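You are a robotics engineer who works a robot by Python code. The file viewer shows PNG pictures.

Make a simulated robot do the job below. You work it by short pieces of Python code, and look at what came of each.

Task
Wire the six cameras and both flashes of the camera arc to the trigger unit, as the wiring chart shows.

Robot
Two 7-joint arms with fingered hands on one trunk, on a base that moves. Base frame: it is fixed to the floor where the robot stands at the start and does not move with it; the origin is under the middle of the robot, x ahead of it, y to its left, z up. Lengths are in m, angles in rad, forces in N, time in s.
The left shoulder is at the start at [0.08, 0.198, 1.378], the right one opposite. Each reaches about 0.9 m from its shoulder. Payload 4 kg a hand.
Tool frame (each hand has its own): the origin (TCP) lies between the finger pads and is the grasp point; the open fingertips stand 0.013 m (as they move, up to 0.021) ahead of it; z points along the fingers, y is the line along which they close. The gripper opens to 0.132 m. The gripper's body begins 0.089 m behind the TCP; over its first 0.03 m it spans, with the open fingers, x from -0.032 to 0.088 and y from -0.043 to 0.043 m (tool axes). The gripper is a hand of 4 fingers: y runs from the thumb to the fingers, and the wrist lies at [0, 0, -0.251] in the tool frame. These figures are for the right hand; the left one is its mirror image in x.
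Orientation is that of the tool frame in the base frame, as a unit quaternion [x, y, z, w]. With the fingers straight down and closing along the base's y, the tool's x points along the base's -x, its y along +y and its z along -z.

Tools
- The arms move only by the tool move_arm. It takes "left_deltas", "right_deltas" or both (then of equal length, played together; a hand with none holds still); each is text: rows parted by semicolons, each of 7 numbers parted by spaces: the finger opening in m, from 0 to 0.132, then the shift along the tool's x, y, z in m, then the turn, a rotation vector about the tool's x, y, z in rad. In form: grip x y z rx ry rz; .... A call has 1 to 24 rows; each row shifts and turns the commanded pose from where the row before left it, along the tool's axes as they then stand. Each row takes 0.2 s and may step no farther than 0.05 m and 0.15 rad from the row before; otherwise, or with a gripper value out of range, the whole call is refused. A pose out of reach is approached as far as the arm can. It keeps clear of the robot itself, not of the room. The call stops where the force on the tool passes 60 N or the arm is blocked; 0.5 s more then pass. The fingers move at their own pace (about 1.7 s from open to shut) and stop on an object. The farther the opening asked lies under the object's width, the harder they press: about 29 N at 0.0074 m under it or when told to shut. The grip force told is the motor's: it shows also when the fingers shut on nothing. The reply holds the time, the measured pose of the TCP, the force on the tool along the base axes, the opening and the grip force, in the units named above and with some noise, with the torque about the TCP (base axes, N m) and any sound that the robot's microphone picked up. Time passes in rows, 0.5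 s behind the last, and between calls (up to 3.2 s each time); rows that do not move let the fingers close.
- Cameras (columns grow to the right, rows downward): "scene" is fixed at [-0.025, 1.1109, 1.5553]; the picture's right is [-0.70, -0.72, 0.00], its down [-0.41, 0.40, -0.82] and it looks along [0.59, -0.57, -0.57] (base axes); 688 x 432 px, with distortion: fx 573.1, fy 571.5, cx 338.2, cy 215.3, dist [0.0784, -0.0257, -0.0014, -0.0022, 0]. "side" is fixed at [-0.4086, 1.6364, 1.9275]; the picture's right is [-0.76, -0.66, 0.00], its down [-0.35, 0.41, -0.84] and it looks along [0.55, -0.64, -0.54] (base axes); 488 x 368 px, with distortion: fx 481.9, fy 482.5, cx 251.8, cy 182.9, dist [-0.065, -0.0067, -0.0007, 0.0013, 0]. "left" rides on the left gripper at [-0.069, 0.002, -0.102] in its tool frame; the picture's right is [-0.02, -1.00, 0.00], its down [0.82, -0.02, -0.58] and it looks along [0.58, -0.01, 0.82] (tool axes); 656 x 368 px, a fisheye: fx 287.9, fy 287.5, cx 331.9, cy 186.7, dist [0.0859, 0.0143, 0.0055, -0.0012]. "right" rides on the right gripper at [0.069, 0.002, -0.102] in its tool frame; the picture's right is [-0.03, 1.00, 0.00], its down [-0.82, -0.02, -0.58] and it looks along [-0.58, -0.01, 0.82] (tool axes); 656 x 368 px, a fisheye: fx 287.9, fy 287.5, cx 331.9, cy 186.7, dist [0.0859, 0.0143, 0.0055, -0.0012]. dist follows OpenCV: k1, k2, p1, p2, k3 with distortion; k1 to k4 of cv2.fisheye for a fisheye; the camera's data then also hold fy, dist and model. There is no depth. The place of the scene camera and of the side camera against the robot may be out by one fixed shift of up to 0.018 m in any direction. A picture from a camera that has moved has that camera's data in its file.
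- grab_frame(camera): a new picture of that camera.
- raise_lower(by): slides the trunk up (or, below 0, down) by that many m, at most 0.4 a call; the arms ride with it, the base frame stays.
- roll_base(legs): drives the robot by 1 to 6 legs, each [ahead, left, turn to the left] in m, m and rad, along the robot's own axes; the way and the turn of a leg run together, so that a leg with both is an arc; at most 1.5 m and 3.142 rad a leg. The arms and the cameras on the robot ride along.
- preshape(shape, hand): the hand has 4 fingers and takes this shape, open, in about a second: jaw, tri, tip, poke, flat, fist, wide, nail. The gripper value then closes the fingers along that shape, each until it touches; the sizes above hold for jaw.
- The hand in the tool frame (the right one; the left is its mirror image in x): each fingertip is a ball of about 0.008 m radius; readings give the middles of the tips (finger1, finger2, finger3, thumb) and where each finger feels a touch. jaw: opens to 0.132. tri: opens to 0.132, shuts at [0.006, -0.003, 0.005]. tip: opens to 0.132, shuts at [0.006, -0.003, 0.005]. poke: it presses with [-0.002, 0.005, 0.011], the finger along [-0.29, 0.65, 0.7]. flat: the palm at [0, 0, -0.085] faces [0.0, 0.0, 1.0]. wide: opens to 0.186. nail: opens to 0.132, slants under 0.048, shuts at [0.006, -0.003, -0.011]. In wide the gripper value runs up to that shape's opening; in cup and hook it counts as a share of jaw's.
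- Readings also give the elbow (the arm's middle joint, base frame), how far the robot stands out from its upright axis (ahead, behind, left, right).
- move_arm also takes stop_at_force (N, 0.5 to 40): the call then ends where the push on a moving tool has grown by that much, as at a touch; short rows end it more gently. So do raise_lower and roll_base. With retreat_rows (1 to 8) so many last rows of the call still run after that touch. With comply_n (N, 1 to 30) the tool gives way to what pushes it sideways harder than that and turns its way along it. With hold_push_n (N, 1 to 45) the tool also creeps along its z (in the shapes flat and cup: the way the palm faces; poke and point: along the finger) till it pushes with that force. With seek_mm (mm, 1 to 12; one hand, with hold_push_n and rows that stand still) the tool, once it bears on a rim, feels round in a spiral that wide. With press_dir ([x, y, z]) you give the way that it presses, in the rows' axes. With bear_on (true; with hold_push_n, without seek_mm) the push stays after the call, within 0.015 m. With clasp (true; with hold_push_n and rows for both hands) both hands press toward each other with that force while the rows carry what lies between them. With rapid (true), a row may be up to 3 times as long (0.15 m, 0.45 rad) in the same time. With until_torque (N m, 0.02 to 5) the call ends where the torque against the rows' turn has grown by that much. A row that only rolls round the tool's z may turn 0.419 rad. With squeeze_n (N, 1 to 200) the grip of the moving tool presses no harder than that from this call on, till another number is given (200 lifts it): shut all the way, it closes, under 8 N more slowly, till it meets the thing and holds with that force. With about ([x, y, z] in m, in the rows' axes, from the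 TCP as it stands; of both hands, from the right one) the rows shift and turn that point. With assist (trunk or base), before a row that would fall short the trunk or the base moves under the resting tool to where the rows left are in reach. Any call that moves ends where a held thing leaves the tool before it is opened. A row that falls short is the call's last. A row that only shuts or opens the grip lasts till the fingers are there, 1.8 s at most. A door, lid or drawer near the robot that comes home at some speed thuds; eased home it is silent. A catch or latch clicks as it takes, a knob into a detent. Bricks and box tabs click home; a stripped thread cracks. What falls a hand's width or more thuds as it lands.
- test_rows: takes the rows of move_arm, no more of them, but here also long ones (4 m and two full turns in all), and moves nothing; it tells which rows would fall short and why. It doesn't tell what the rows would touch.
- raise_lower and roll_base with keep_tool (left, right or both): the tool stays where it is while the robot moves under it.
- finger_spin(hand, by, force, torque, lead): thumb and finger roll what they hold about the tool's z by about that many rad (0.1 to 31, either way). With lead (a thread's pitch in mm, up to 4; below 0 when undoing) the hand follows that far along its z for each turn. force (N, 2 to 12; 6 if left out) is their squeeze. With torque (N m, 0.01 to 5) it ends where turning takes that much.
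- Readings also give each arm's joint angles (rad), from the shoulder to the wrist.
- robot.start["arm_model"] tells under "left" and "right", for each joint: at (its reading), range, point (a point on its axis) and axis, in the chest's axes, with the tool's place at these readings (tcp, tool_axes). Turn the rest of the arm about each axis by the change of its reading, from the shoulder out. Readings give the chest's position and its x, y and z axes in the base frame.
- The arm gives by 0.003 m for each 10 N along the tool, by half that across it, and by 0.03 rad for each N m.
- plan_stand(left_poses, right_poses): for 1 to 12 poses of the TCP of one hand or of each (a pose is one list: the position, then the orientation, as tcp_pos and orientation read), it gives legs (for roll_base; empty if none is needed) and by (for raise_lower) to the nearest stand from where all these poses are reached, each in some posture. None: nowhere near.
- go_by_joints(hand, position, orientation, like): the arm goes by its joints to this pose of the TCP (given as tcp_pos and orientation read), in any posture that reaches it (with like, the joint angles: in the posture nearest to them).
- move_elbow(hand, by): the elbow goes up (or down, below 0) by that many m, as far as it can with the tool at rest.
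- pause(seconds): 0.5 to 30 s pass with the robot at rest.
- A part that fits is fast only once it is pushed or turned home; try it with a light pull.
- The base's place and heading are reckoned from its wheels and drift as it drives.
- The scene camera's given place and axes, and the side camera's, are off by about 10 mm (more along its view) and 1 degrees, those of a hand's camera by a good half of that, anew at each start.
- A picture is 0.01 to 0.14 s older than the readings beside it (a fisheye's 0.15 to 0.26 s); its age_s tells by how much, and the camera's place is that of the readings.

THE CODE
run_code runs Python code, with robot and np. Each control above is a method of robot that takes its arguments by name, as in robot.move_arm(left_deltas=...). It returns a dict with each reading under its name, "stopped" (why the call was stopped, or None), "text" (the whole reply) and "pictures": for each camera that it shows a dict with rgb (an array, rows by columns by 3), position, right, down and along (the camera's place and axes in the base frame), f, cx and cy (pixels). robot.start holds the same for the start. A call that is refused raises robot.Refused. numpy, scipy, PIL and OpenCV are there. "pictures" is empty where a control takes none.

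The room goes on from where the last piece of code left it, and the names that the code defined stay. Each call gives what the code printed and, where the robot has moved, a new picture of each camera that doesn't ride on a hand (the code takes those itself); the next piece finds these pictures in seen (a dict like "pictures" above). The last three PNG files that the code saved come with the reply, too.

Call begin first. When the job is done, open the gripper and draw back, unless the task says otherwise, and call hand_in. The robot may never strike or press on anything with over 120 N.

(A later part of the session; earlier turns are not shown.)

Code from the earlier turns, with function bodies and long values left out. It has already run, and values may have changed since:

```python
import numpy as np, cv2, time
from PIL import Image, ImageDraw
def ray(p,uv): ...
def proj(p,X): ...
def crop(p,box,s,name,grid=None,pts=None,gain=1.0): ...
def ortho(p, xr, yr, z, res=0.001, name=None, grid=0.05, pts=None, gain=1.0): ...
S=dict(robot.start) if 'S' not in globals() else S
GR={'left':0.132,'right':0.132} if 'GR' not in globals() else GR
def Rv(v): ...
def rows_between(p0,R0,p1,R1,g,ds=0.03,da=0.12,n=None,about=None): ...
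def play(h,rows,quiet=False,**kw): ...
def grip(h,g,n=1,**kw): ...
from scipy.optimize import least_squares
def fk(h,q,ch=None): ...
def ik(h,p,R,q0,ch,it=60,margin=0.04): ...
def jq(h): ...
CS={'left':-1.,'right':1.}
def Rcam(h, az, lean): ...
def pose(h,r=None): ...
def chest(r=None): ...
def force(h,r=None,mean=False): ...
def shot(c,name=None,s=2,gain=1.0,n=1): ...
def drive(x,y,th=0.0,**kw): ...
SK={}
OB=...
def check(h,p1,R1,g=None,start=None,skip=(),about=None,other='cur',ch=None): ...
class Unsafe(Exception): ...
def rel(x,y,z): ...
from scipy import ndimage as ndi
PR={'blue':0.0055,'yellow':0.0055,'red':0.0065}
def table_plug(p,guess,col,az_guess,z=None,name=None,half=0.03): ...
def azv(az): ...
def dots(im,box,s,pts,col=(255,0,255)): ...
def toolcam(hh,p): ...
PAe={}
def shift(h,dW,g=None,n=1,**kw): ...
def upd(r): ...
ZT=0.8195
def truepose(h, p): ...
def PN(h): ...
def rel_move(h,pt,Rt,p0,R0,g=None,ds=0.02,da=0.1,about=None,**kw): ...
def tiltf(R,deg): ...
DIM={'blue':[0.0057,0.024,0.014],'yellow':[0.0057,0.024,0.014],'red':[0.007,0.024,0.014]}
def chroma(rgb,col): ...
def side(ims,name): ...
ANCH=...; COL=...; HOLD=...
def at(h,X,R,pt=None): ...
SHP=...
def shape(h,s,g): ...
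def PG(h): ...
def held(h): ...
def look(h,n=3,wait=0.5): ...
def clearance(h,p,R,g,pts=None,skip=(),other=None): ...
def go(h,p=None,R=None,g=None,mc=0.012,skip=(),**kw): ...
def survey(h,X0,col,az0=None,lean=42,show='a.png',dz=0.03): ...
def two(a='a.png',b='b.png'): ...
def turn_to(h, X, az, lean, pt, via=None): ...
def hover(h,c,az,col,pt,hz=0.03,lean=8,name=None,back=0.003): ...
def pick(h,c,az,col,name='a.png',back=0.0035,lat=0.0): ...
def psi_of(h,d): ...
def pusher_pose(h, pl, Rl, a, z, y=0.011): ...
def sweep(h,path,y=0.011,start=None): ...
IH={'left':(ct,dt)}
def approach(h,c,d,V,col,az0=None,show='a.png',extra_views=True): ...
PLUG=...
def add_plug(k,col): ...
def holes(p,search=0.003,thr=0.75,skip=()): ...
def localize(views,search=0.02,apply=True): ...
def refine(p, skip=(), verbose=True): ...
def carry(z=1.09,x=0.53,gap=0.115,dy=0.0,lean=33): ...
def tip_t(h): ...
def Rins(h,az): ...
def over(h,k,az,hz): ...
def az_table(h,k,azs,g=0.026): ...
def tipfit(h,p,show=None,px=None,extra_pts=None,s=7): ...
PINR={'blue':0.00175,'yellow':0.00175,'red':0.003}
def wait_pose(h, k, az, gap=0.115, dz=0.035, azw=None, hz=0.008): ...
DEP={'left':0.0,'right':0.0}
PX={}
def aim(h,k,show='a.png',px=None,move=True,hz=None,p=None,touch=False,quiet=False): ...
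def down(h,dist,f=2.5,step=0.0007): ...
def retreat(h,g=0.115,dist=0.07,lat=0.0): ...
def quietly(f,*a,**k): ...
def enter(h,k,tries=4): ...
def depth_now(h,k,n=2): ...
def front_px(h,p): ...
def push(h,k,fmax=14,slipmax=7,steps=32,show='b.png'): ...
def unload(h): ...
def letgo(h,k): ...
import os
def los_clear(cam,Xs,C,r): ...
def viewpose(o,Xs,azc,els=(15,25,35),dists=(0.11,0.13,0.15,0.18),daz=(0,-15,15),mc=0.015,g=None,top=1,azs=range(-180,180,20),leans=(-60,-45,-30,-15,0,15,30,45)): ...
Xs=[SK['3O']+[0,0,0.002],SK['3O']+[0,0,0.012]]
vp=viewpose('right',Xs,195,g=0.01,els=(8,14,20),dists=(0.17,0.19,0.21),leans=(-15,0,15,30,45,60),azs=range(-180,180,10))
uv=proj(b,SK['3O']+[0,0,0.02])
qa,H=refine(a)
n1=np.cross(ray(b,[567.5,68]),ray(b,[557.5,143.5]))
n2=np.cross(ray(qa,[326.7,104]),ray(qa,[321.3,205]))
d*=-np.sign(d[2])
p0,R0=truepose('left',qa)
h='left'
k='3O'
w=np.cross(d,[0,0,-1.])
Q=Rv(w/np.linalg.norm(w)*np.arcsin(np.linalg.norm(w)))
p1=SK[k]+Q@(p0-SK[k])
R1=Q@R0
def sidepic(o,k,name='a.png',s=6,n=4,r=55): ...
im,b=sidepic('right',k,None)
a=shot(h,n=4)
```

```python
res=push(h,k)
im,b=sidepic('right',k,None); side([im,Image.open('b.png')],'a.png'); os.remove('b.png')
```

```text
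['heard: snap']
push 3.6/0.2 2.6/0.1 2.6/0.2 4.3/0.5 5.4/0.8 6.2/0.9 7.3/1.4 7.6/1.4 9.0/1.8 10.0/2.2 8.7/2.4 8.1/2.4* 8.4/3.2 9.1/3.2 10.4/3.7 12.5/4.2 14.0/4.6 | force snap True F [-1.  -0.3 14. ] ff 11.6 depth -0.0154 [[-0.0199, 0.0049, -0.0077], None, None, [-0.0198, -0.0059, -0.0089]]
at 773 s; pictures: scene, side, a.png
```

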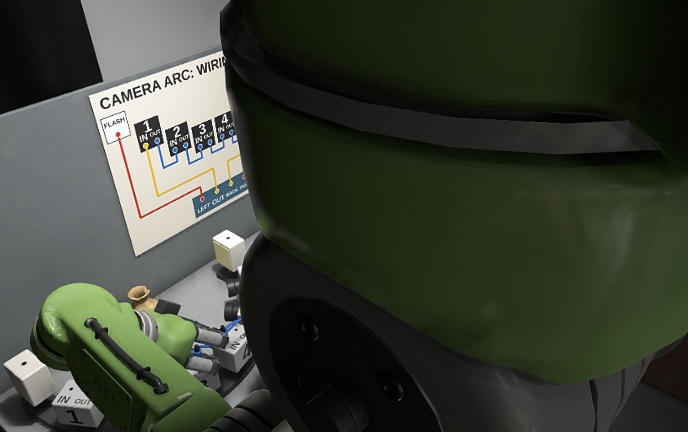

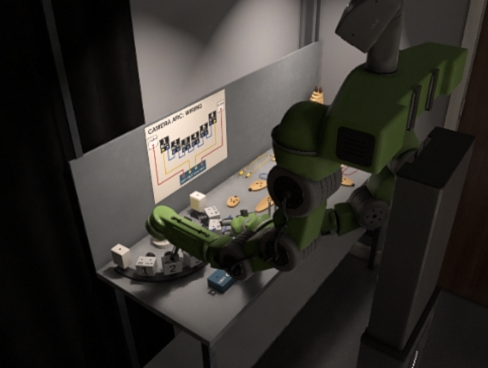

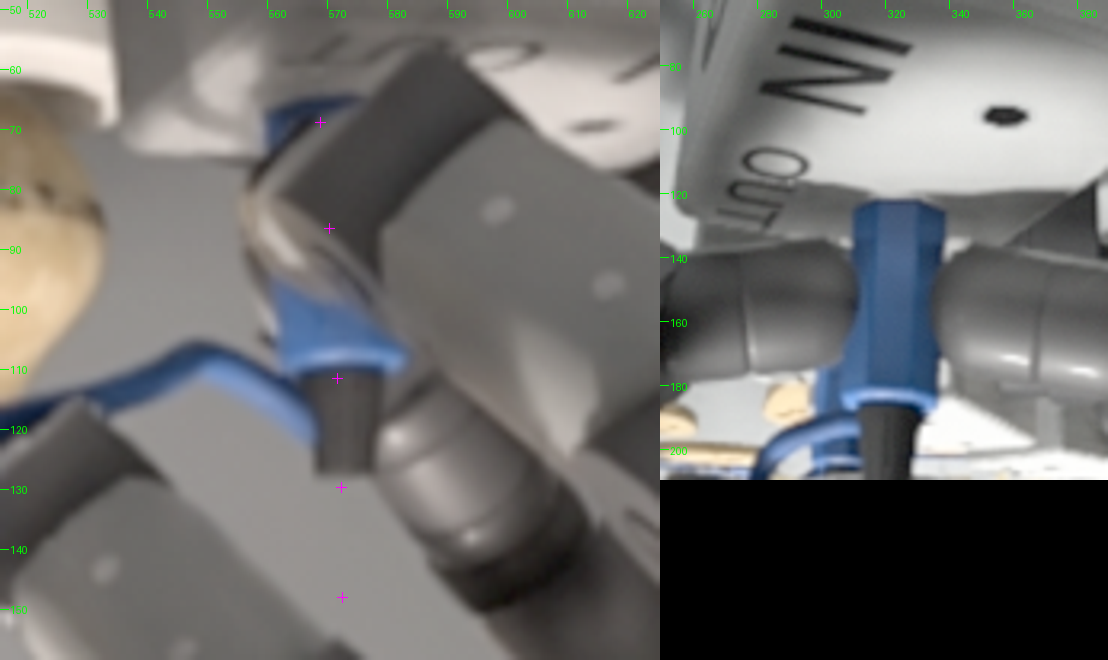

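```python
unload('left')
p,R=pose('right'); go('right',p+[-0.02,-0.04,0.03],quiet=True)
print(letgo(h,k)); a1=shot('left',n=2)
print(retreat(h,g=0.06)); a2=shot('left',n=2); b=shot('right',n=2)
side([crop(a1,(180,40,480,300),2,None,gain=1.5),crop(a2,(180,40,480,300),2,None,gain=1.5)],'a.png'); crop(b,(0,0,656,368),2,'b.png',gain=1.4)
print(PLUG,HOLD,ANCH)
```

```text
None
None
{'4I': 'blue', '3O': 'blue'} {'left': None, 'right': None} [None]
at 787 s; pictures: scene, side, a.png, b.png
```

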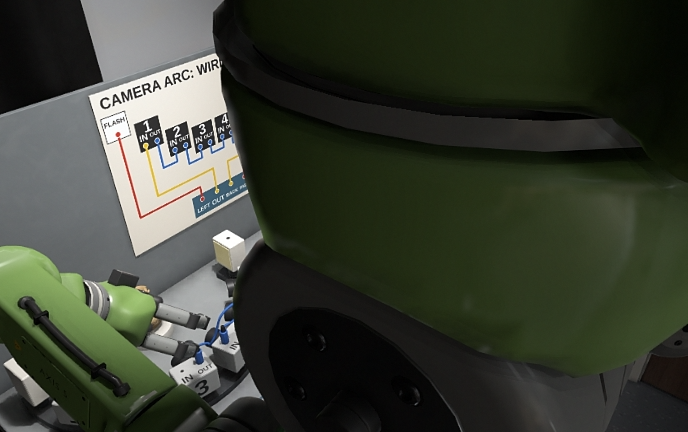

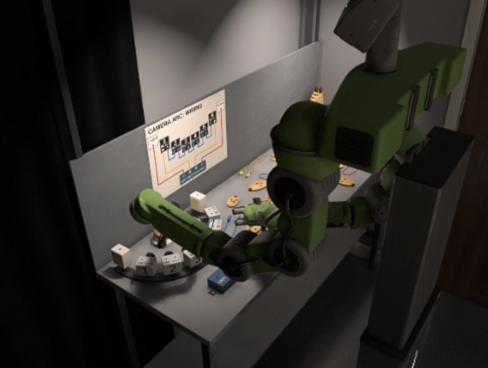

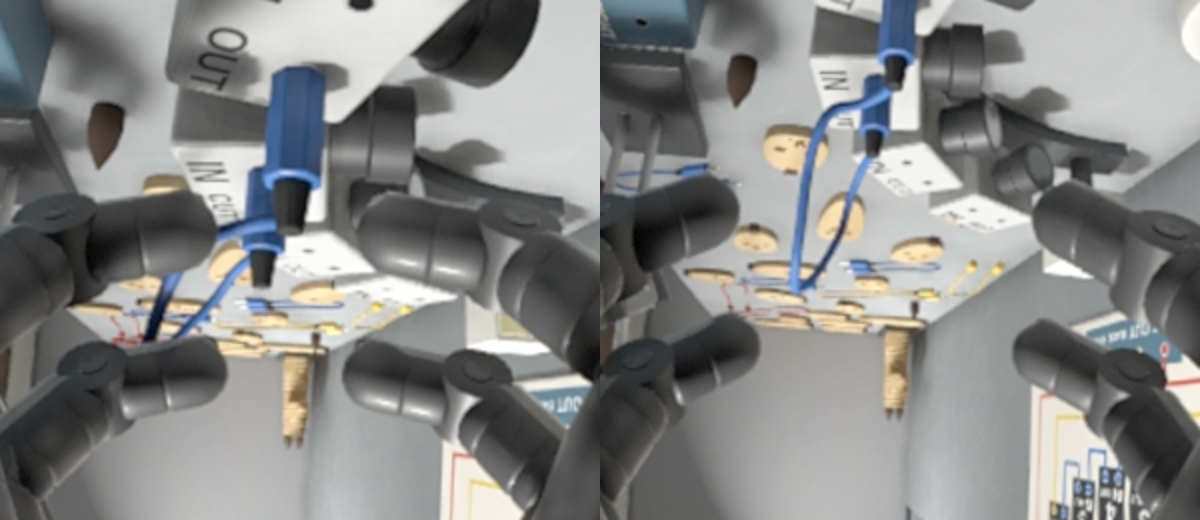

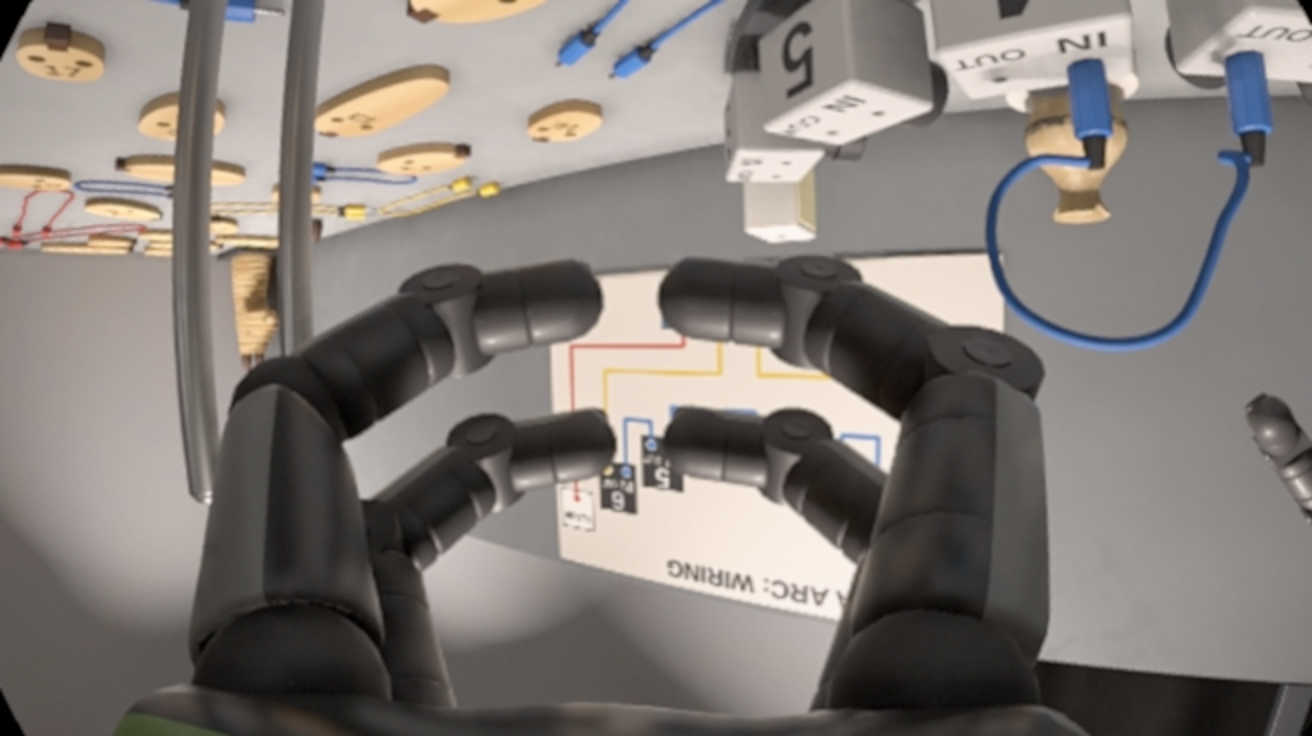

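```python
src='''
REL={'blue':0.0034,'yellow':0.0034,'red':0.004}
def body_feat(h,p,col,u0=None):
    tc=toolcam(h,p); P=proj(tc,PN(h)); u0=P[0] if u0 is None else u0; u=int(round(u0)); v0=int(round(P[1]))
    ch=chroma(p['rgb'],col); c=ch[:,u-3:u+4].mean(1); hi=np.median(c[v0-8:v0+8])
    def edge(c,i,step,lo_n=(3,7)):
        hi=np.median(c[i-3:i+4])
        while c[i+step]>0.45*hi and 2<i<len(c)-9: i+=step
        lo=np.median(c[[i+step*j for j in range(*lo_n)]]); hi=np.median(c[[i-step*j for j in range(2,5)]]); th=(lo+hi)/2; i-=2*step
        for _ in range(6):
            if c[i+step]<=th: break
            i+=step
        return i+step*(c[i]-th)/max(c[i]-c[i+step],1e-3)
    vf=edge(c,v0,-1); vb=edge(c,v0,1,(2,5))
    out=[vf,vb]
    for v in (int(vf)+6,int(vb)-5):
        r=ch[v-1:v+2].mean(0); e0,e1=edge(r,u,-1,(2,5)),edge(r,u,1,(2,5)); out+=[(e0+e1)/2,e1-e0,v]
    return np.array(out)
def pin_end(h,p,col,f,rng=(12,36)):
    tc=toolcam(h,p); sl=(f[2]-f[5])/(f[4]-f[7]); e=-np.array([sl,1.]); e/=np.linalg.norm(e); nrm=np.array([-e[1],e[0]]); u1=np.array([f[2]+sl*(f[0]-f[4]),f[0]])
    ss=np.arange(0,rng[1]+6,0.25); tt=np.arange(-16,16.01,0.25); G=u1+ss[:,None,None]*e+tt[None,:,None]*nrm
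    I=cv2.remap(p['rgb'].astype(np.float32).mean(2),G[...,0].astype(np.float32),G[...,1].astype(np.float32),cv2.INTER_CUBIC); I=np.log(np.maximum(I,3)+15)
    pw=PINR[col]*289/0.125; Gs,Gt=np.gradient(ndi.gaussian_filter(I,1.5),0.25); best=(-9,0,0); ph=np.linspace(-np.pi/2,np.pi/2,15); nl=1.25*pw
    os_=np.r_[np.linspace(-9,-nl,8),np.cos(ph)*nl-nl,np.linspace(-9,-nl,8)]; ot=np.r_[np.full(8,-pw),np.sin(ph)*pw,np.full(8,pw)]
    ns=np.r_[np.zeros(8),np.cos(ph),np.zeros(8)]; nt=np.r_[-np.ones(8),np.sin(ph),np.ones(8)]
    for s0 in np.arange(rng[0],rng[1],0.25):
        for t0 in np.arange(-2.5,2.51,0.25):
            co=[(os_+s0)/0.25,(ot+t0-tt[0])/0.25]
            v=ndi.map_coordinates(Gs,co,order=1,mode='nearest')*ns+ndi.map_coordinates(Gt,co,order=1,mode='nearest')*nt
            sc=np.sqrt(np.abs(v)+1e-4).mean()
            if sc>best[0]: best=(sc,s0,t0)
    end=u1+best[1]*e+best[2]*nrm
    return end,best[0],end+np.outer(os_,e)+np.outer(ot,nrm)
def feat_model(h,tc,x,col):
    r,L,Lp=DIM[col]; ps,sd=np.radians(x[:2]); d=np.array([CS[h]*np.sin(ps)*np.cos(sd),np.sin(sd),np.cos(ps)*np.cos(sd)]); n=np.cross([0,1,0],d)*CS[h]; n/=np.linalg.norm(n)
    c=PN(h)+0.001*(d*x[2]+n*x[3]+np.array([0,x[4],0]))
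    U=proj(tc,np.array([c+d*L/2+n*r*0.96,c-d*L/2+n*REL[col],c+d*(L/2+Lp),c+d*(L/2-0.004),c-d*(L/2-0.002)]))
    return c,d,U
def ownfit(h,col,p=None,px=None,show='a.png',usepin=True,setih=True,rng=(12,36)):
    p=p or shot(h,n=4); tc=toolcam(h,p); f=body_feat(h,p,col); end,sc,outl=pin_end(h,p,col,f,rng)
    if px is not None: outl=outl-end+px; end=np.array(px,float)
    def res(x):
        c,d,U=feat_model(h,tc,x,col); sl=(U[3,0]-U[4,0])/(U[3,1]-U[4,1]); uu=lambda v:U[3,0]+sl*(v-U[3,1]); w=1. if usepin else 0.
        return np.r_[(U[0,1]-f[0])/0.4,(U[1,1]-f[1])/0.4,w*(U[2,1]-0.6-end[1])/0.5,w*(U[2,0]-end[0])/0.5,(uu(f[4])-f[2])/0.5,(uu(f[7])-f[5])/0.7,x[3]/0.8,x[4]/1.5,(x[0]-40)/60]
    s=least_squares(res,[40,0,4,0,0],loss='soft_l1'); x=s.x; c,d,U=feat_model(h,tc,x,col)
    print(h,'own: psi %.1f side %.1f s %.1f n %.1f y %.1f'%tuple(x),'| vf %.1f vb %.1f w %.1f %.1f end'%(f[0],f[1],f[3],f[6]),end.round(1),'sc %.2f'%sc,'res',s.fun[:6].round(1))
    if setih: IH[h]=(c,d); PX[h]=U[2]-[0,0.6] if not usepin else end; DEP[h]=0.0; FT[h]=f
    bx=(int(f[2])-32,int(f[0])-45,int(f[2])+32,int(f[0])+100); im=crop(p,bx,4,None,grid=10,gain=1.6); dots(im,bx,4,outl,(0,255,0)); dots(im,bx,4,[(f[2],f[0]),(f[5],f[1]),(f[2]-f[3]/2,f[4]),(f[2]+f[3]/2,f[4]),(f[5]-f[6]/2,f[7]),(f[5]+f[6]/2,f[7])])
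    if show: im.save(show)
    return x,im
FT={}
'''
open('lib25.py','w').write(src); exec(src)
x,im=ownfit('left','blue',p=a,usepin=False,setih=False)
print(feat_model('left',toolcam('left',a),[42.2,-1.5,2.4,-2,-0.4],'blue'))
p,R=pose('right'); go('right',p+[0,0.0,0.08],quiet=True); p,R=pose('left'); go('left',p+[0,0.0,0.08],quiet=True)
print(pose('left')[0],pose('right')[0],jq('left').round(2),jq('right').round(2),S['trunk height'] if 'trunk height' in S else [k for k in S if 'trunk' in k])
```

```text
left own: psi 43.0 side -6.5 s 1.6 n 0.0 y 0.8 | vf 117.9 vb 181.8 w 28.8 36.1 end [328.2 106. ] sc 0.42 res [ 0.  -0.  -0.   0.   0.   0.1]
(array([-0.0186, -0.0011, -0.0076]), array([-0.6715, -0.0262,  0.7406]), array([[325.8433, 118.1487],
       [322.5924, 180.9946],
       [327.6215,  93.9675],
       [325.3871, 133.7053],
       [323.004 , 177.9339]]))
[0.615  0.8074 1.08  ] [0.5293 0.6229 1.066 ] [ 0.03 -0.01  0.96  1.01  1.55 -2.24 -1.96] [-0.71 -0.8   1.05  1.57 -0.45 -1.71  0.13] ['trunk travel left (down, up)']
at 789 s; pictures: scene, side, a.png
```

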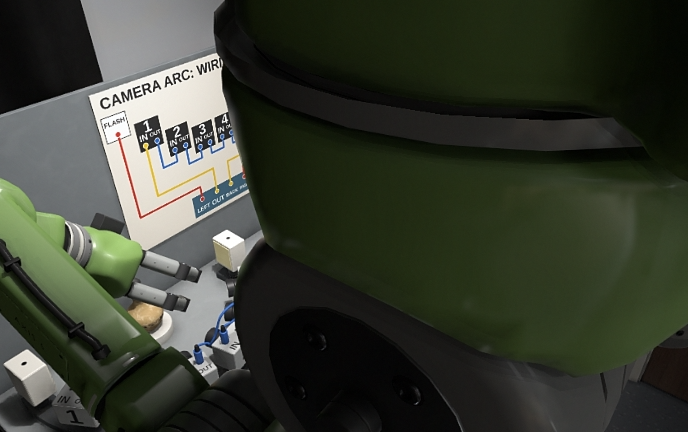

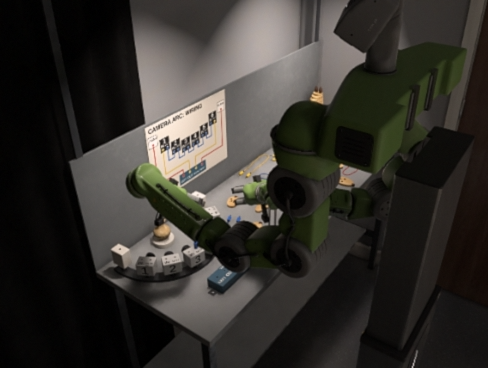

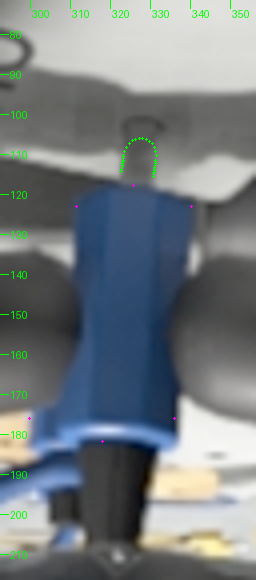

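```python
src=open('lib25.py').read().replace("(uu(f[4])-f[2])/0.5,(uu(f[7])-f[5])/0.7,","w1*(uu(f[4])-f[2])/0.5,w2*(uu(f[7])-f[5])/0.7,(x[1])/4,").replace("    def res(x):\n","    wn=DIM[col][0]/0.006; w1=1. if abs(f[3]-29*wn)<2.5 else 0.05; w2=1. if abs(f[6]-30.5*wn)<2.5 else 0.05\n    def res(x):\n")
open('lib25.py','w').write(src); exec(src)
turn_to('right',rel(0.50,-0.22,1.13),-120,20,PN('right'))
turn_to('left',rel(0.54,0.10,1.13),180,15,PN('left'))
turn_to('left',rel(0.56,0.10,1.13),-90,10,PN('left'))
drive(0.05,0.33)
go('left',*at('left',[0.66,0.52,0.98],Rcam('left',-80,25),PN('left')),quiet=True)
a=look('left'); ortho(a,(0.45,0.86),(0.30,0.70),ZT+0.005,0.0005,'a.png',gain=1.3)
```

```text
base [ 0.0529  0.3238 -0.0003] None
at 807 s; pictures: scene, side, a.png
```

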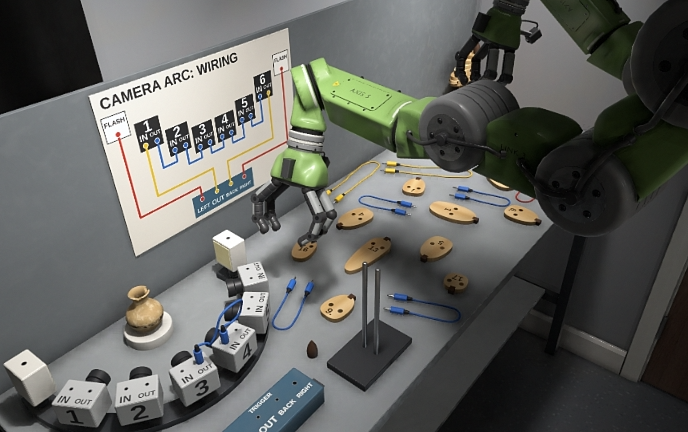

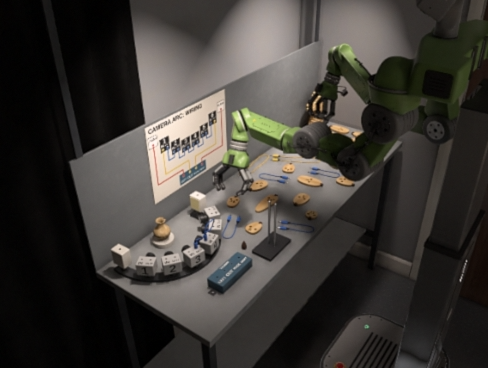

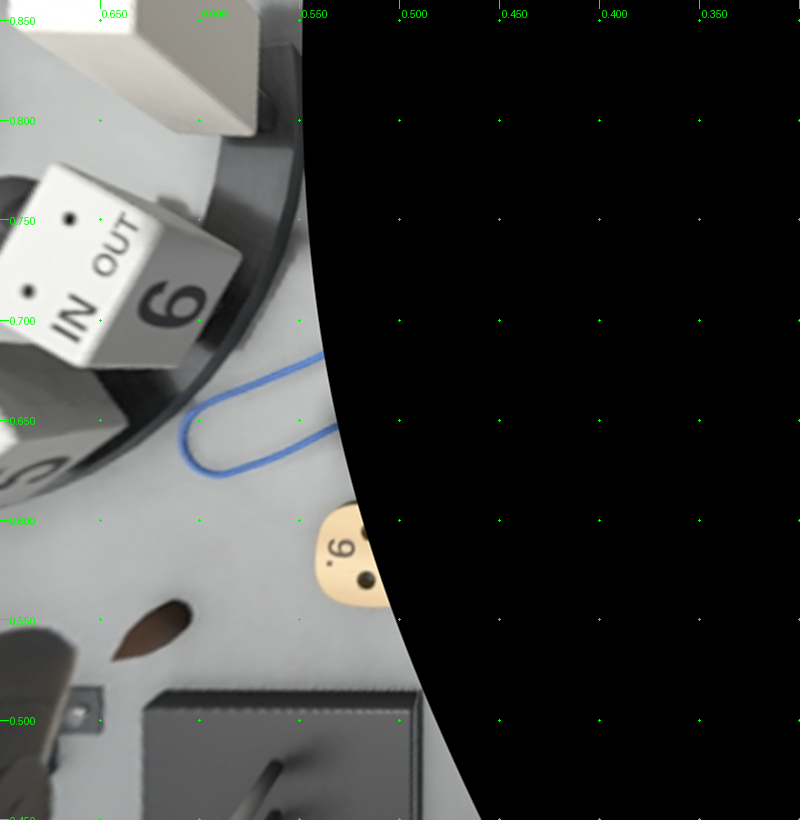

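```python
def topview(h,x,y,az,z=0.97,name='a.png',r=0.17,res=0.0005,lean=-15):
    R=Rcam(h,az,lean); X=np.array([x,y,z])
    turn_to(h,X,az,lean,PN(h)); a=look(h); ortho(a,(x-r,x+r),(y-r,y+r),ZT+0.005,res,name,gain=1.3); return a
a=topview('left',0.66,0.50,-75)
c1,az1=table_plug(a,(0.658,0.505),'blue',-67); c2,az2=table_plug(a,(0.691,0.517),'blue',-67)
```

```text
plug [0.6601 0.5047] az -67.0 L 0.0266 W 0.0122
plug [0.6929 0.5194] az -65.7 L 0.0260 W 0.0125
at 809 s; pictures: scene, side, a.png
```

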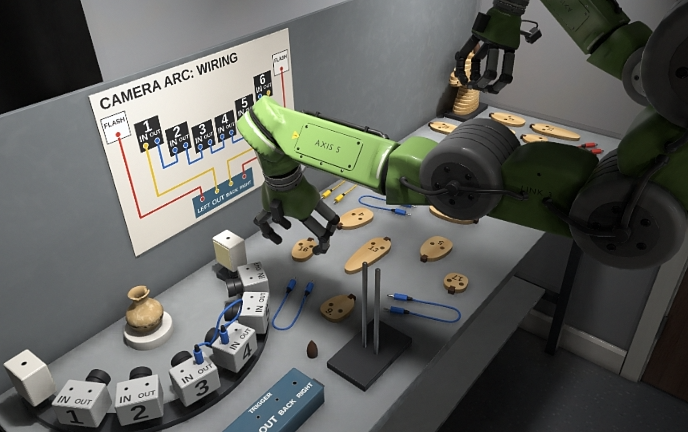

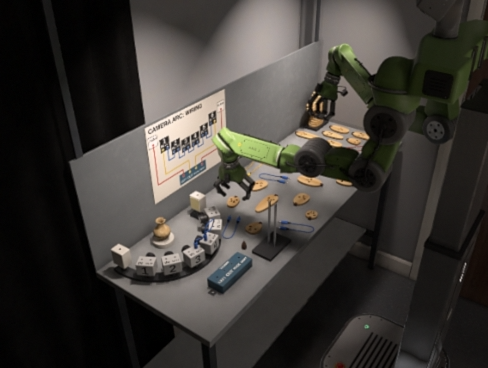

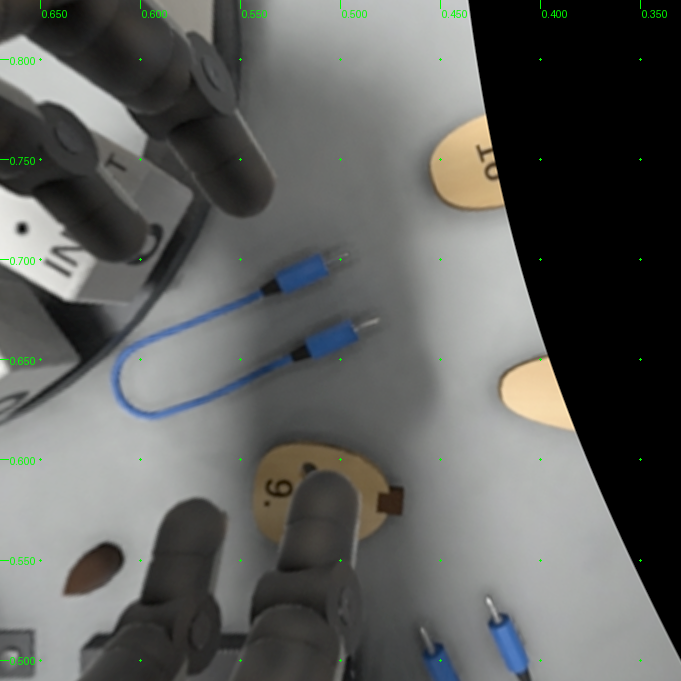

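```python
def tclear(h,c,az,shp,g,lean=8):
    old=SHP[h]; SHP[h]=shp; X=np.array([c[0],c[1],ZT+0.009]); p,R=at(h,X,Rcam(h,az,lean),PG(h)); q,e=ik(h,p,R,jq(h),chest(),it=150)
    r=clearance(h,p,R,g,fk(h,q,chest())[2],skip=('table',)); SHP[h]=old; return round(r[0],4),r[1],round(e,4)
print('slide2',tclear('left',c2,az2,'jaw',0.022),tclear('left',c2+azv(az2+90)*0.028,az2,'jaw',0.022))
print('slide2 rev',tclear('left',c2,az2+180,'jaw',0.022),tclear('left',c2+azv(az2+90)*0.028,az2+180,'jaw',0.022))
print('pick1',tclear('left',c1,az1,'nail',0.024),'pick2',tclear('left',c2,az2,'nail',0.024))
print(OB['cam6'],SK['6O'],SK['6I'])
```

```text
slide2 (np.float64(-0.0147), 'cam6', np.float64(0.0002)) (np.float64(-0.0163), 'cam6', np.float64(0.0205))
slide2 rev (np.float64(0.0034), 'cam6', np.float64(0.0001)) (np.float64(-0.0012), 'FR', np.float64(0.0072))
pick1 (np.float64(-0.0006), 'cam6', np.float64(0.0001)) pick2 (np.float64(-0.0147), 'cam6', np.float64(0.0047))
('box', array([0.7094, 0.5919, 0.8568]), array([0.0278, 0.0208, 0.04  ]), np.float64(-0.5259382103375349)) [0.7244 0.5896 0.8967] [0.7    0.6038 0.8969]
at 809 s; pictures: none, as the robot has not moved
```

```python
for ln in (8,16,24,32):
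    print(ln,'slide2',tclear('left',c2,az2,'jaw',0.022,ln),tclear('left',c2+azv(az2+90)*0.026,az2,'jaw',0.022,ln),'pick1',tclear('left',c1,az1,'nail',0.024,ln),'jaw1',tclear('left',c1,az1,'jaw',0.022,ln))
for ln in (-8,0,8):
    print(ln,'rev2',tclear('left',c2,az2+180,'jaw',0.022,ln),tclear('left',c2+azv(az2+90)*0.026,az2+180,'jaw',0.022,ln))
```

```text
8 slide2 (np.float64(-0.0147), 'cam6', np.float64(0.0002)) (np.float64(-0.0169), 'cam6', np.float64(0.0192)) pick1 (np.float64(-0.0006), 'cam6', np.float64(0.0001)) jaw1 (np.float64(0.0106), 'cam6', np.float64(0.0001))
16 slide2 (np.float64(-0.0088), 'cam6', np.float64(0.0172)) (np.float64(-0.0163), 'cam6', np.float64(0.0354)) pick1 (np.float64(0.0027), 'cam6', np.float64(0.0001)) jaw1 (np.float64(0.0153), 'cam6', np.float64(0.0001))
24 slide2 (np.float64(-0.0049), 'cam6', np.float64(0.0374)) (np.float64(-0.0152), 'cam6', np.float64(0.0556)) pick1 (np.float64(0.0064), 'cam6', np.float64(0.0118)) jaw1 (np.float64(0.0202), 'cam6', np.float64(0.0068))
32 slide2 (np.float64(-0.0009), 'cam6', np.float64(0.0603)) (np.float64(-0.0132), 'cam6', np.float64(0.0744)) pick1 (np.float64(0.0103), 'cam6', np.float64(0.0349)) jaw1 (np.float64(0.0252), 'cam6', np.float64(0.0324))
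-8 rev2 (np.float64(0.019), 'cam6', np.float64(0.0169)) (np.float64(-0.0028), 'FR', np.float64(0.034))
0 rev2 (np.float64(0.0122), 'cam6', np.float64(0.0001)) (np.float64(-0.0021), 'FR', np.float64(0.0184))
8 rev2 (np.float64(0.0034), 'cam6', np.float64(0.0001)) (np.float64(0.0007), 'FR', np.float64(0.0053))
at 809 s; pictures: none, as the robot has not moved
```

```python
src='''
def drag(h,c,az,col,to,az2=None,back=0.002,lean=8):
    g=2*PR[col]+0.010; az2=az if az2 is None else az2
    shape(h,'jaw',g); c,az,a=hover(h,c,az,col,PAe[h],lean=lean); p0,R0=truepose(h,a); R=Rcam(h,az,lean)
    tgt=c-azv(az)*back; tgt[2]=ZT+0.0097+0.006; end=np.array([to[0],to[1],ZT+0.0097])-azv(az2)*back; R2=Rcam(h,az2,lean)
    k1=check(h,*at(h,tgt-[0,0,0.006],R),skip=('table',)); k2=check(h,*at(h,end,R2),start=(*at(h,tgt-[0,0,0.006],R),k1[3]),skip=('table',),about=PAe[h])
    if min(k1[0],k2[0])<0.005 or max(k1[2],k2[2])>0.002: raise Unsafe('drag '+str((k1[:3],k2[:3])))
    rel_move(h,*at(h,tgt,R),p0,R0,ds=0.006,stop_at_force=3)
    r=shift(h,[0,0,-0.009],n=9,stop_at_force=2,quiet=True); z=(pose(h)[0]+pose(h)[1]@PAe[h])[2]
    print('touch at %.4f'%z,r['stopped'] is not None)
    shift(h,[0,0,0.0012]); grip(h,0.0,n=4,squeeze_n=3); print('held',held(h),S[h+'_finger_force'])
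    tgt[2]=end[2]; r=rel_move(h,*at(h,end,R2),*at(h,tgt,R),ds=0.004,da=0.05,about=PAe[h],stop_at_force=4); print('held',held(h))
    grip(h,g); grip(h,g); shift(h,[0,0,0.035],n=3)
    a=look(h,n=2); return table_plug(a,end,col,az2)
'''
open('lib26.py','w').write(src); exec(src)
drive(0.06,0.39)
c1,az1=drag('left',c1,az1,'blue',(0.668,0.448),-80)
a=topview('left',0.66,0.47,-80)
```

```text
base [0.0584 0.3935 0.0007] None
plug [0.6587 0.5036] az -65.9 L 0.0275 W 0.0122
touch at 0.8301 True
held True 2.9
held True
plug [0.6682 0.4474] az -65.7 L 0.0275 W 0.0119
at 834 s; pictures: scene, side, a.png
```

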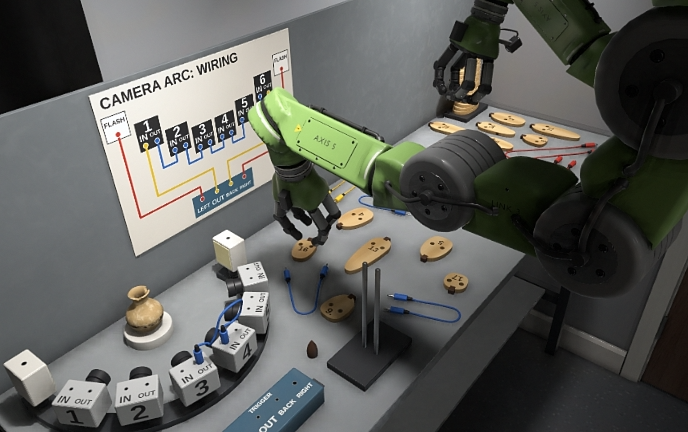

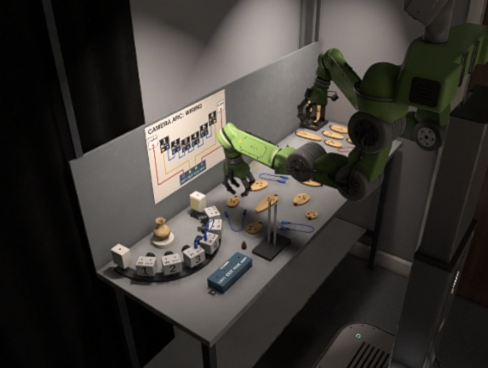

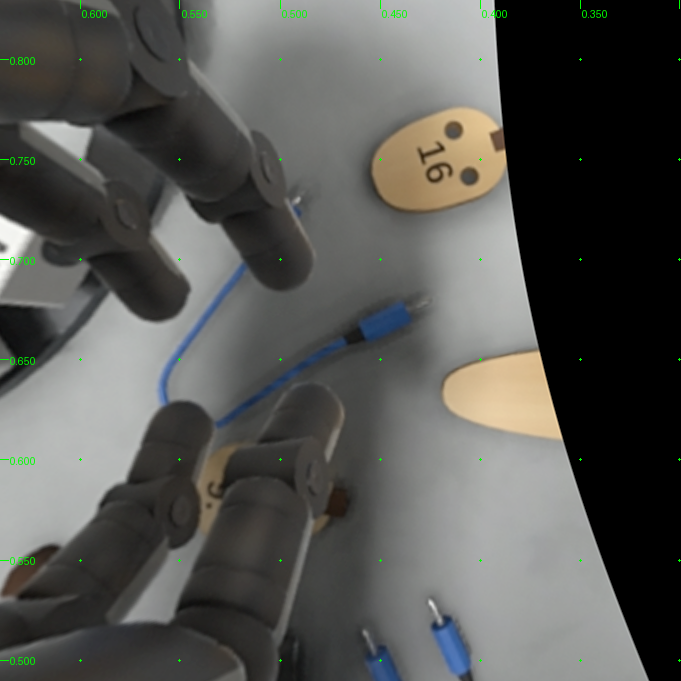

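```python
h='left'; col='blue'; COL[0]=col
pick(h,c1,az1,col)
x,im=ownfit(h,col,show='b.png')
two()
```

```text
plug [0.6688 0.4474] az -64.5 L 0.0275 W 0.0117
plug [0.6699 0.4478] az -64.4 L 0.0275 W 0.0118
nails down at 0.8277 [[-0.0228, 0.0141, -0.0028], None, None, [-0.0223, -0.0139, -0.0027]]
held True 12.0 [[-0.0182, 0.0052, -0.0105], None, None, [-0.0173, -0.0056, -0.011]]
left own: psi 44.0 side 1.3 s 3.6 n -0.7 y 0.2 | vf 118.3 vb 177.0 w 31.8 21.7 end [322.8  87.8] sc 0.39 res [-11.7   0.8   0.5   0.   -0.2  -0.2]
at 849 s; pictures: scene, side, a.png
```

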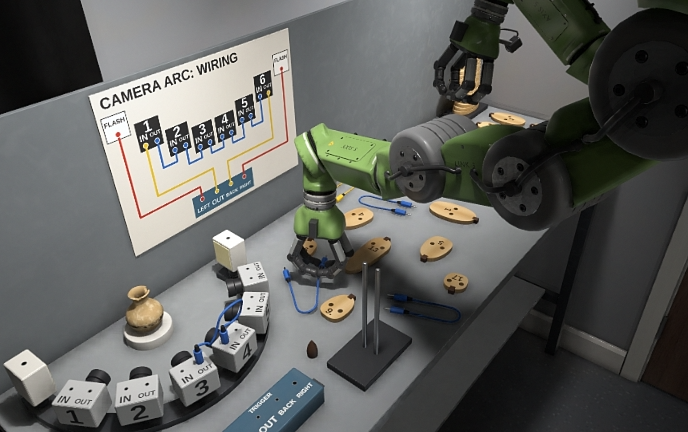

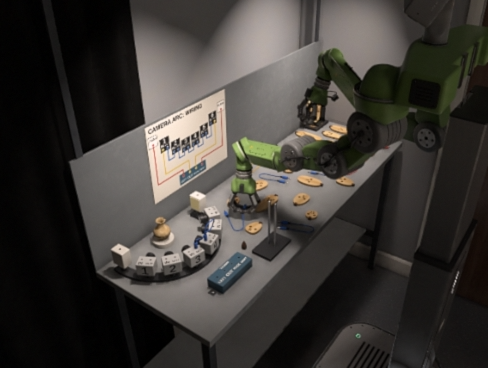

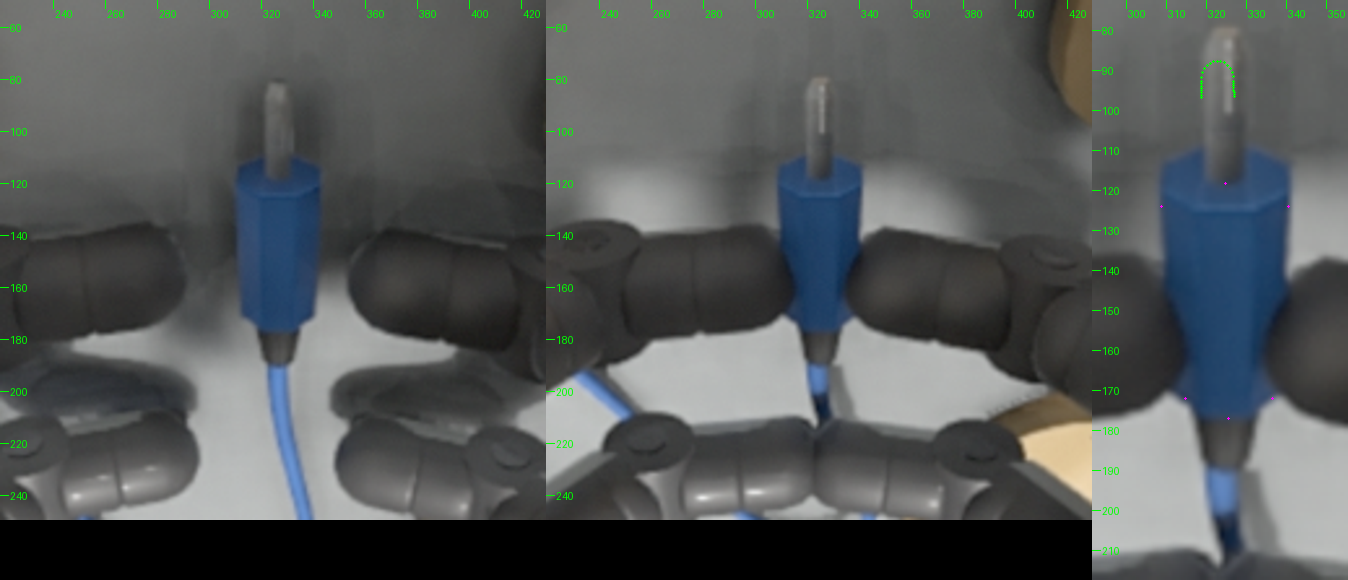

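```python
def A_(h): p,R=pose(h); return p+R@PN(h)
p,R=pose(h); X=A_(h)
go(h,*at(h,[X[0],X[1],0.98],R,PN(h)),quiet=True,ds=0.012)
go(h,*at(h,[0.63,0.43,1.12],tiltf(Rcam(h,-85,0),5),PN(h)),quiet=True,ds=0.012)
print(held(h),S['left_finger_force'])
drive(0.05,0.10)
go(h,*at(h,rel(0.52,0.10,1.12),tiltf(Rcam(h,-90,-45),5),PN(h)),quiet=True,ds=0.015,da=0.08)
print(held(h),S['left_finger_force'],jq('left').round(2),jq('right').round(2))
o='right'; shape(o,'nail',0.03); grip(o,0.002,n=3,squeeze_n=5)
pl,Rl=pose(h); P=pusher_pose(h,pl,Rl,0.075,-0.025,0); print(P,check(o,*P)[:4])
crop(shot(h,n=2),(0,0,656,368),1.5,'a.png',gain=1.4)
```

```text
True 12.3
base [0.0527 0.1009 0.0047] None
True 11.7 [ 0.2  -0.24  1.62  0.43  1.66 -2.31  0.82] [ 0.22 -0.34  1.63  0.86  1.52 -2.71 -1.48]
(array([0.5698, 0.1611, 1.1687]), array([[ 0.0616, -0.9961,  0.0625],
       [-0.709 ,  0.0004,  0.7052],
       [-0.7025, -0.0878, -0.7063]])) (np.float64(0.05202966794349309), 'other', np.float64(4.704910067158609e-06), array([-0.1893, -0.0719,  1.2979,  0.9461,  1.6042, -2.2807, -1.8233]))
at 865 s; pictures: scene, side, a.png
```

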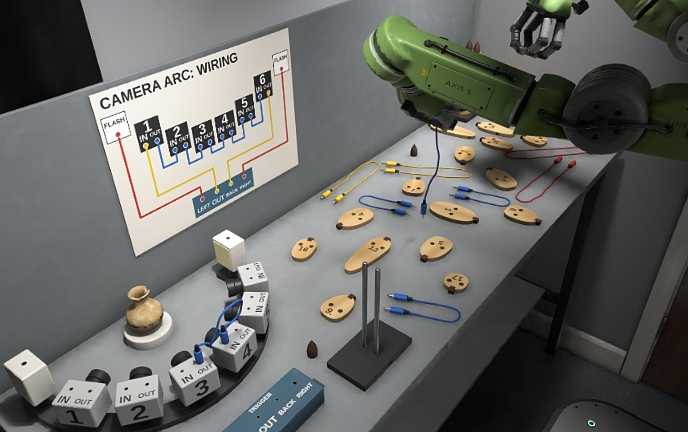

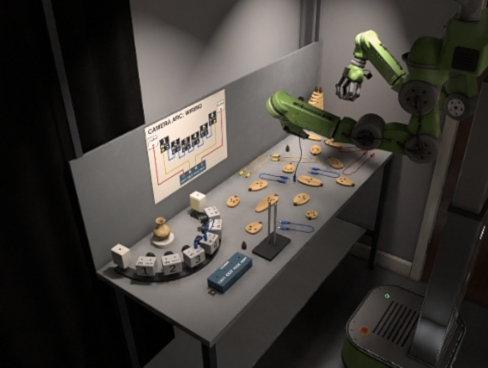

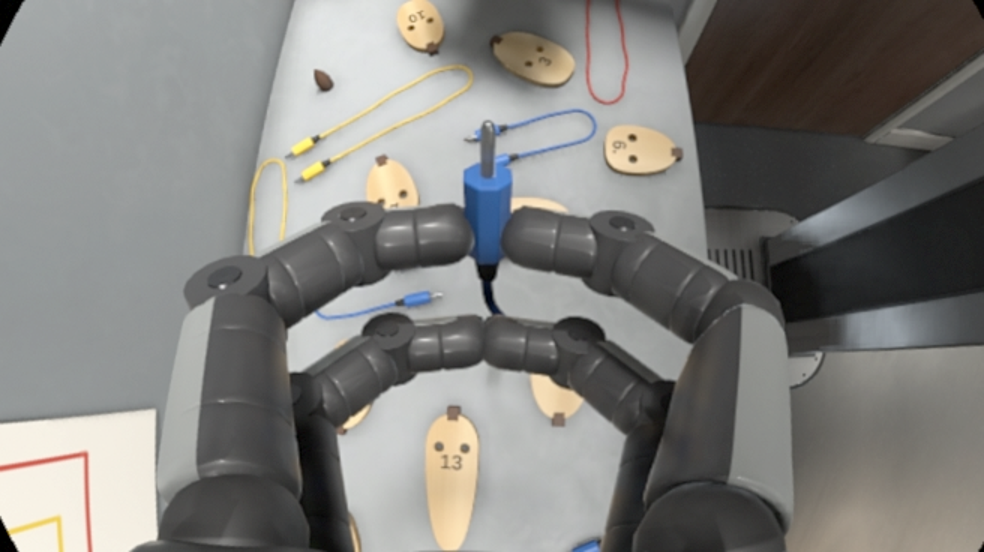

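```python
go(o,*P,quiet=True)
im=sweep(h,[(0.0245,-0.020),(0.0245,0.017),(0.0175,0.021)])
upd(robot.pause(seconds=1.0))
x,im2=ownfit(h,col,show=None); side([im,im2],'a.png'); print(S['left_touch'],S['left_finger_force'])
```

```text
push force [ 0.   1.5 -1.6] 10.5 True
left own: psi 28.2 side 1.5 s 5.7 n 0.4 y -1.4 | vf 108.4 vb 166.7 w 27.2 14.1 end [326.2  95.1] sc 0.46 res [ 5.7 -0.5 -0.8  0.3 -0.4  0.1]
[[-0.0142, 0.005, -0.0021], None, None, [-0.0138, -0.0068, -0.002]] 11.9
at 880 s; pictures: scene, side, a.png
```

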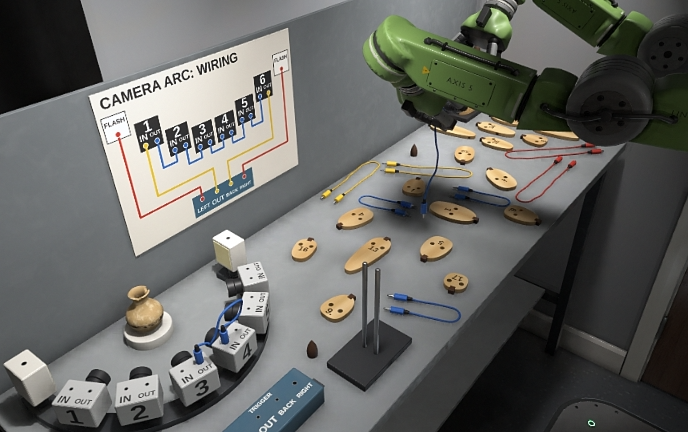

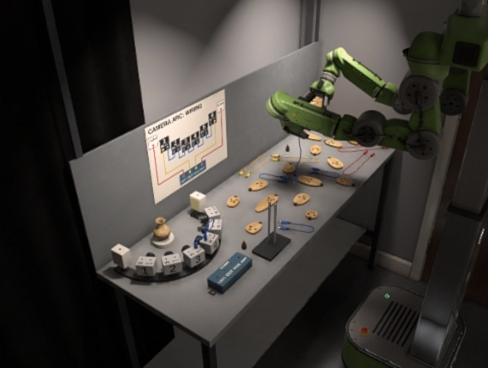

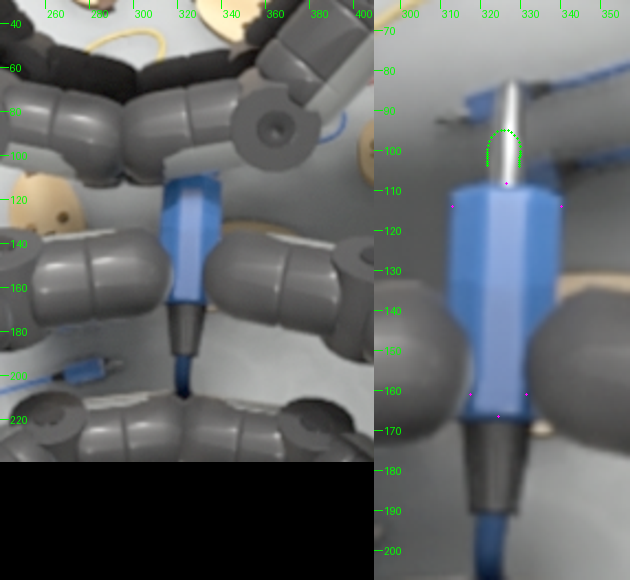

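```python
grip(o,0.03,n=2)
p,R=pose(o); go(o,p+[0,-0.07,0.0],quiet=True)
go(o,*at(o,A_(h)+[0,-0.14,-0.13],Rcam(o,-95,40),PN(o)),quiet=True)
X0=A_(h)+[0,0.03,-0.2]
c,d,V=survey(o,X0,col); print(A_(h),S['left_touch'])
```

```text
found [0.5871 0.2233 0.8899] thick 0.0047 11
[0.5875 0.2229 0.8911] [-0.0067  0.0082 -0.9999] {'r': 0.00589, 'L': 0.02399, 'use': [0, 1, 2], 'med': [0.09, 0.15, 20.92], 'off': [[-0.0, 0.1, 0.3], [0.2, -0.5, -0.4], [-0.1, 0.4, -0.0]]}
[0.5726 0.2019 1.1196] [[-0.014, 0.0048, -0.0026], None, None, [-0.0139, -0.0064, -0.0012]]
at 891 s; pictures: scene, side, a.png
```

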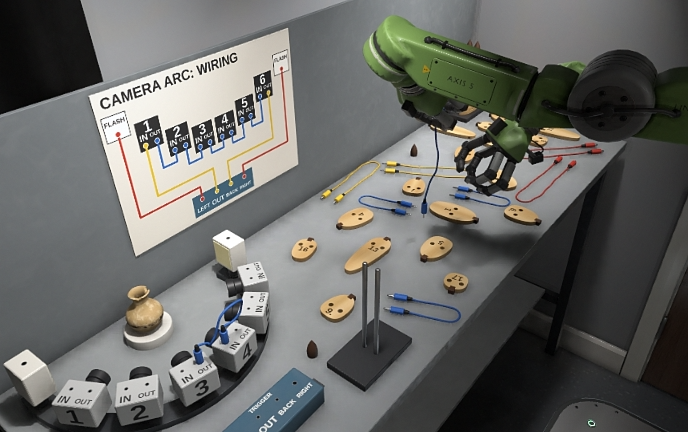

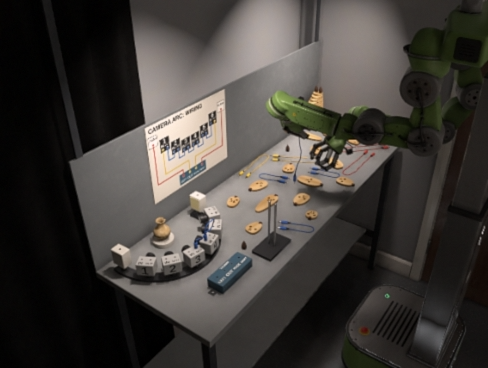

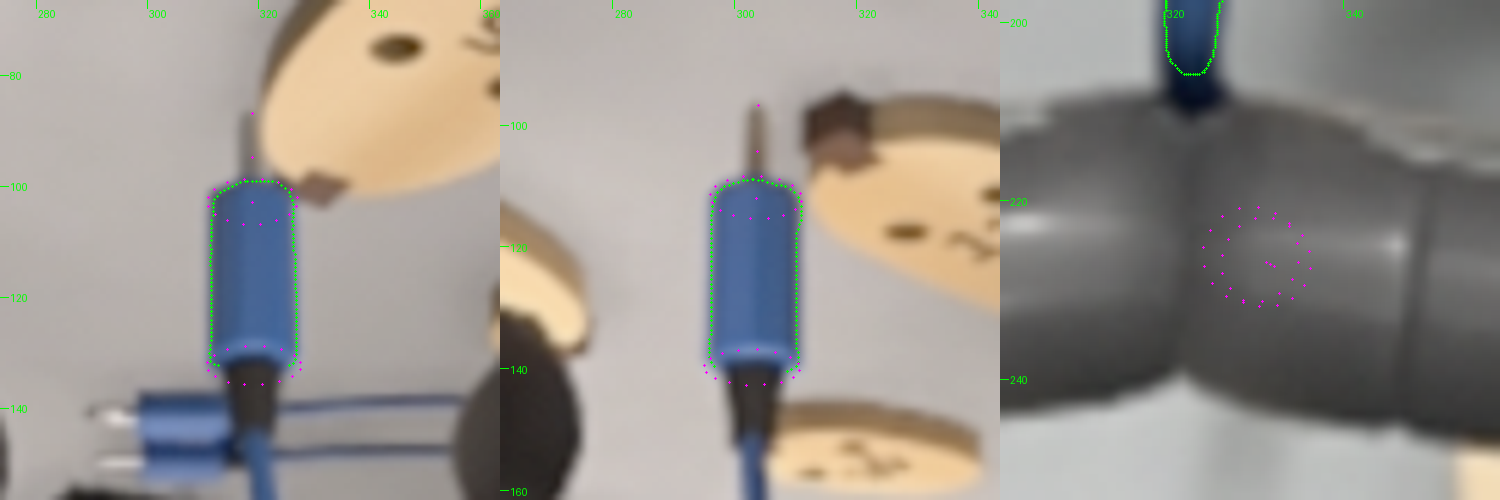

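```python
V=V[:2]
c,d,n_=approach(o,c,d,V,col)
```

```text
grasp da 0 psi 35 lean 35 roll 0 clear 0.047
[0.5871 0.2233 0.8906] [-0.0032 -0.0026 -1.    ] [0.09, 0.13, 0.15, 0.16] [[-0.1, 0.0, 0.3], [-0.3, -0.1, -0.6], [-0.3, 0.2, -0.2], [0.9, -0.0, 0.2]]
to do: y -0.0003 axial 0.0007 n -0.0005 | psi 35 [0.41]
at 903 s; pictures: scene, side, a.png
```

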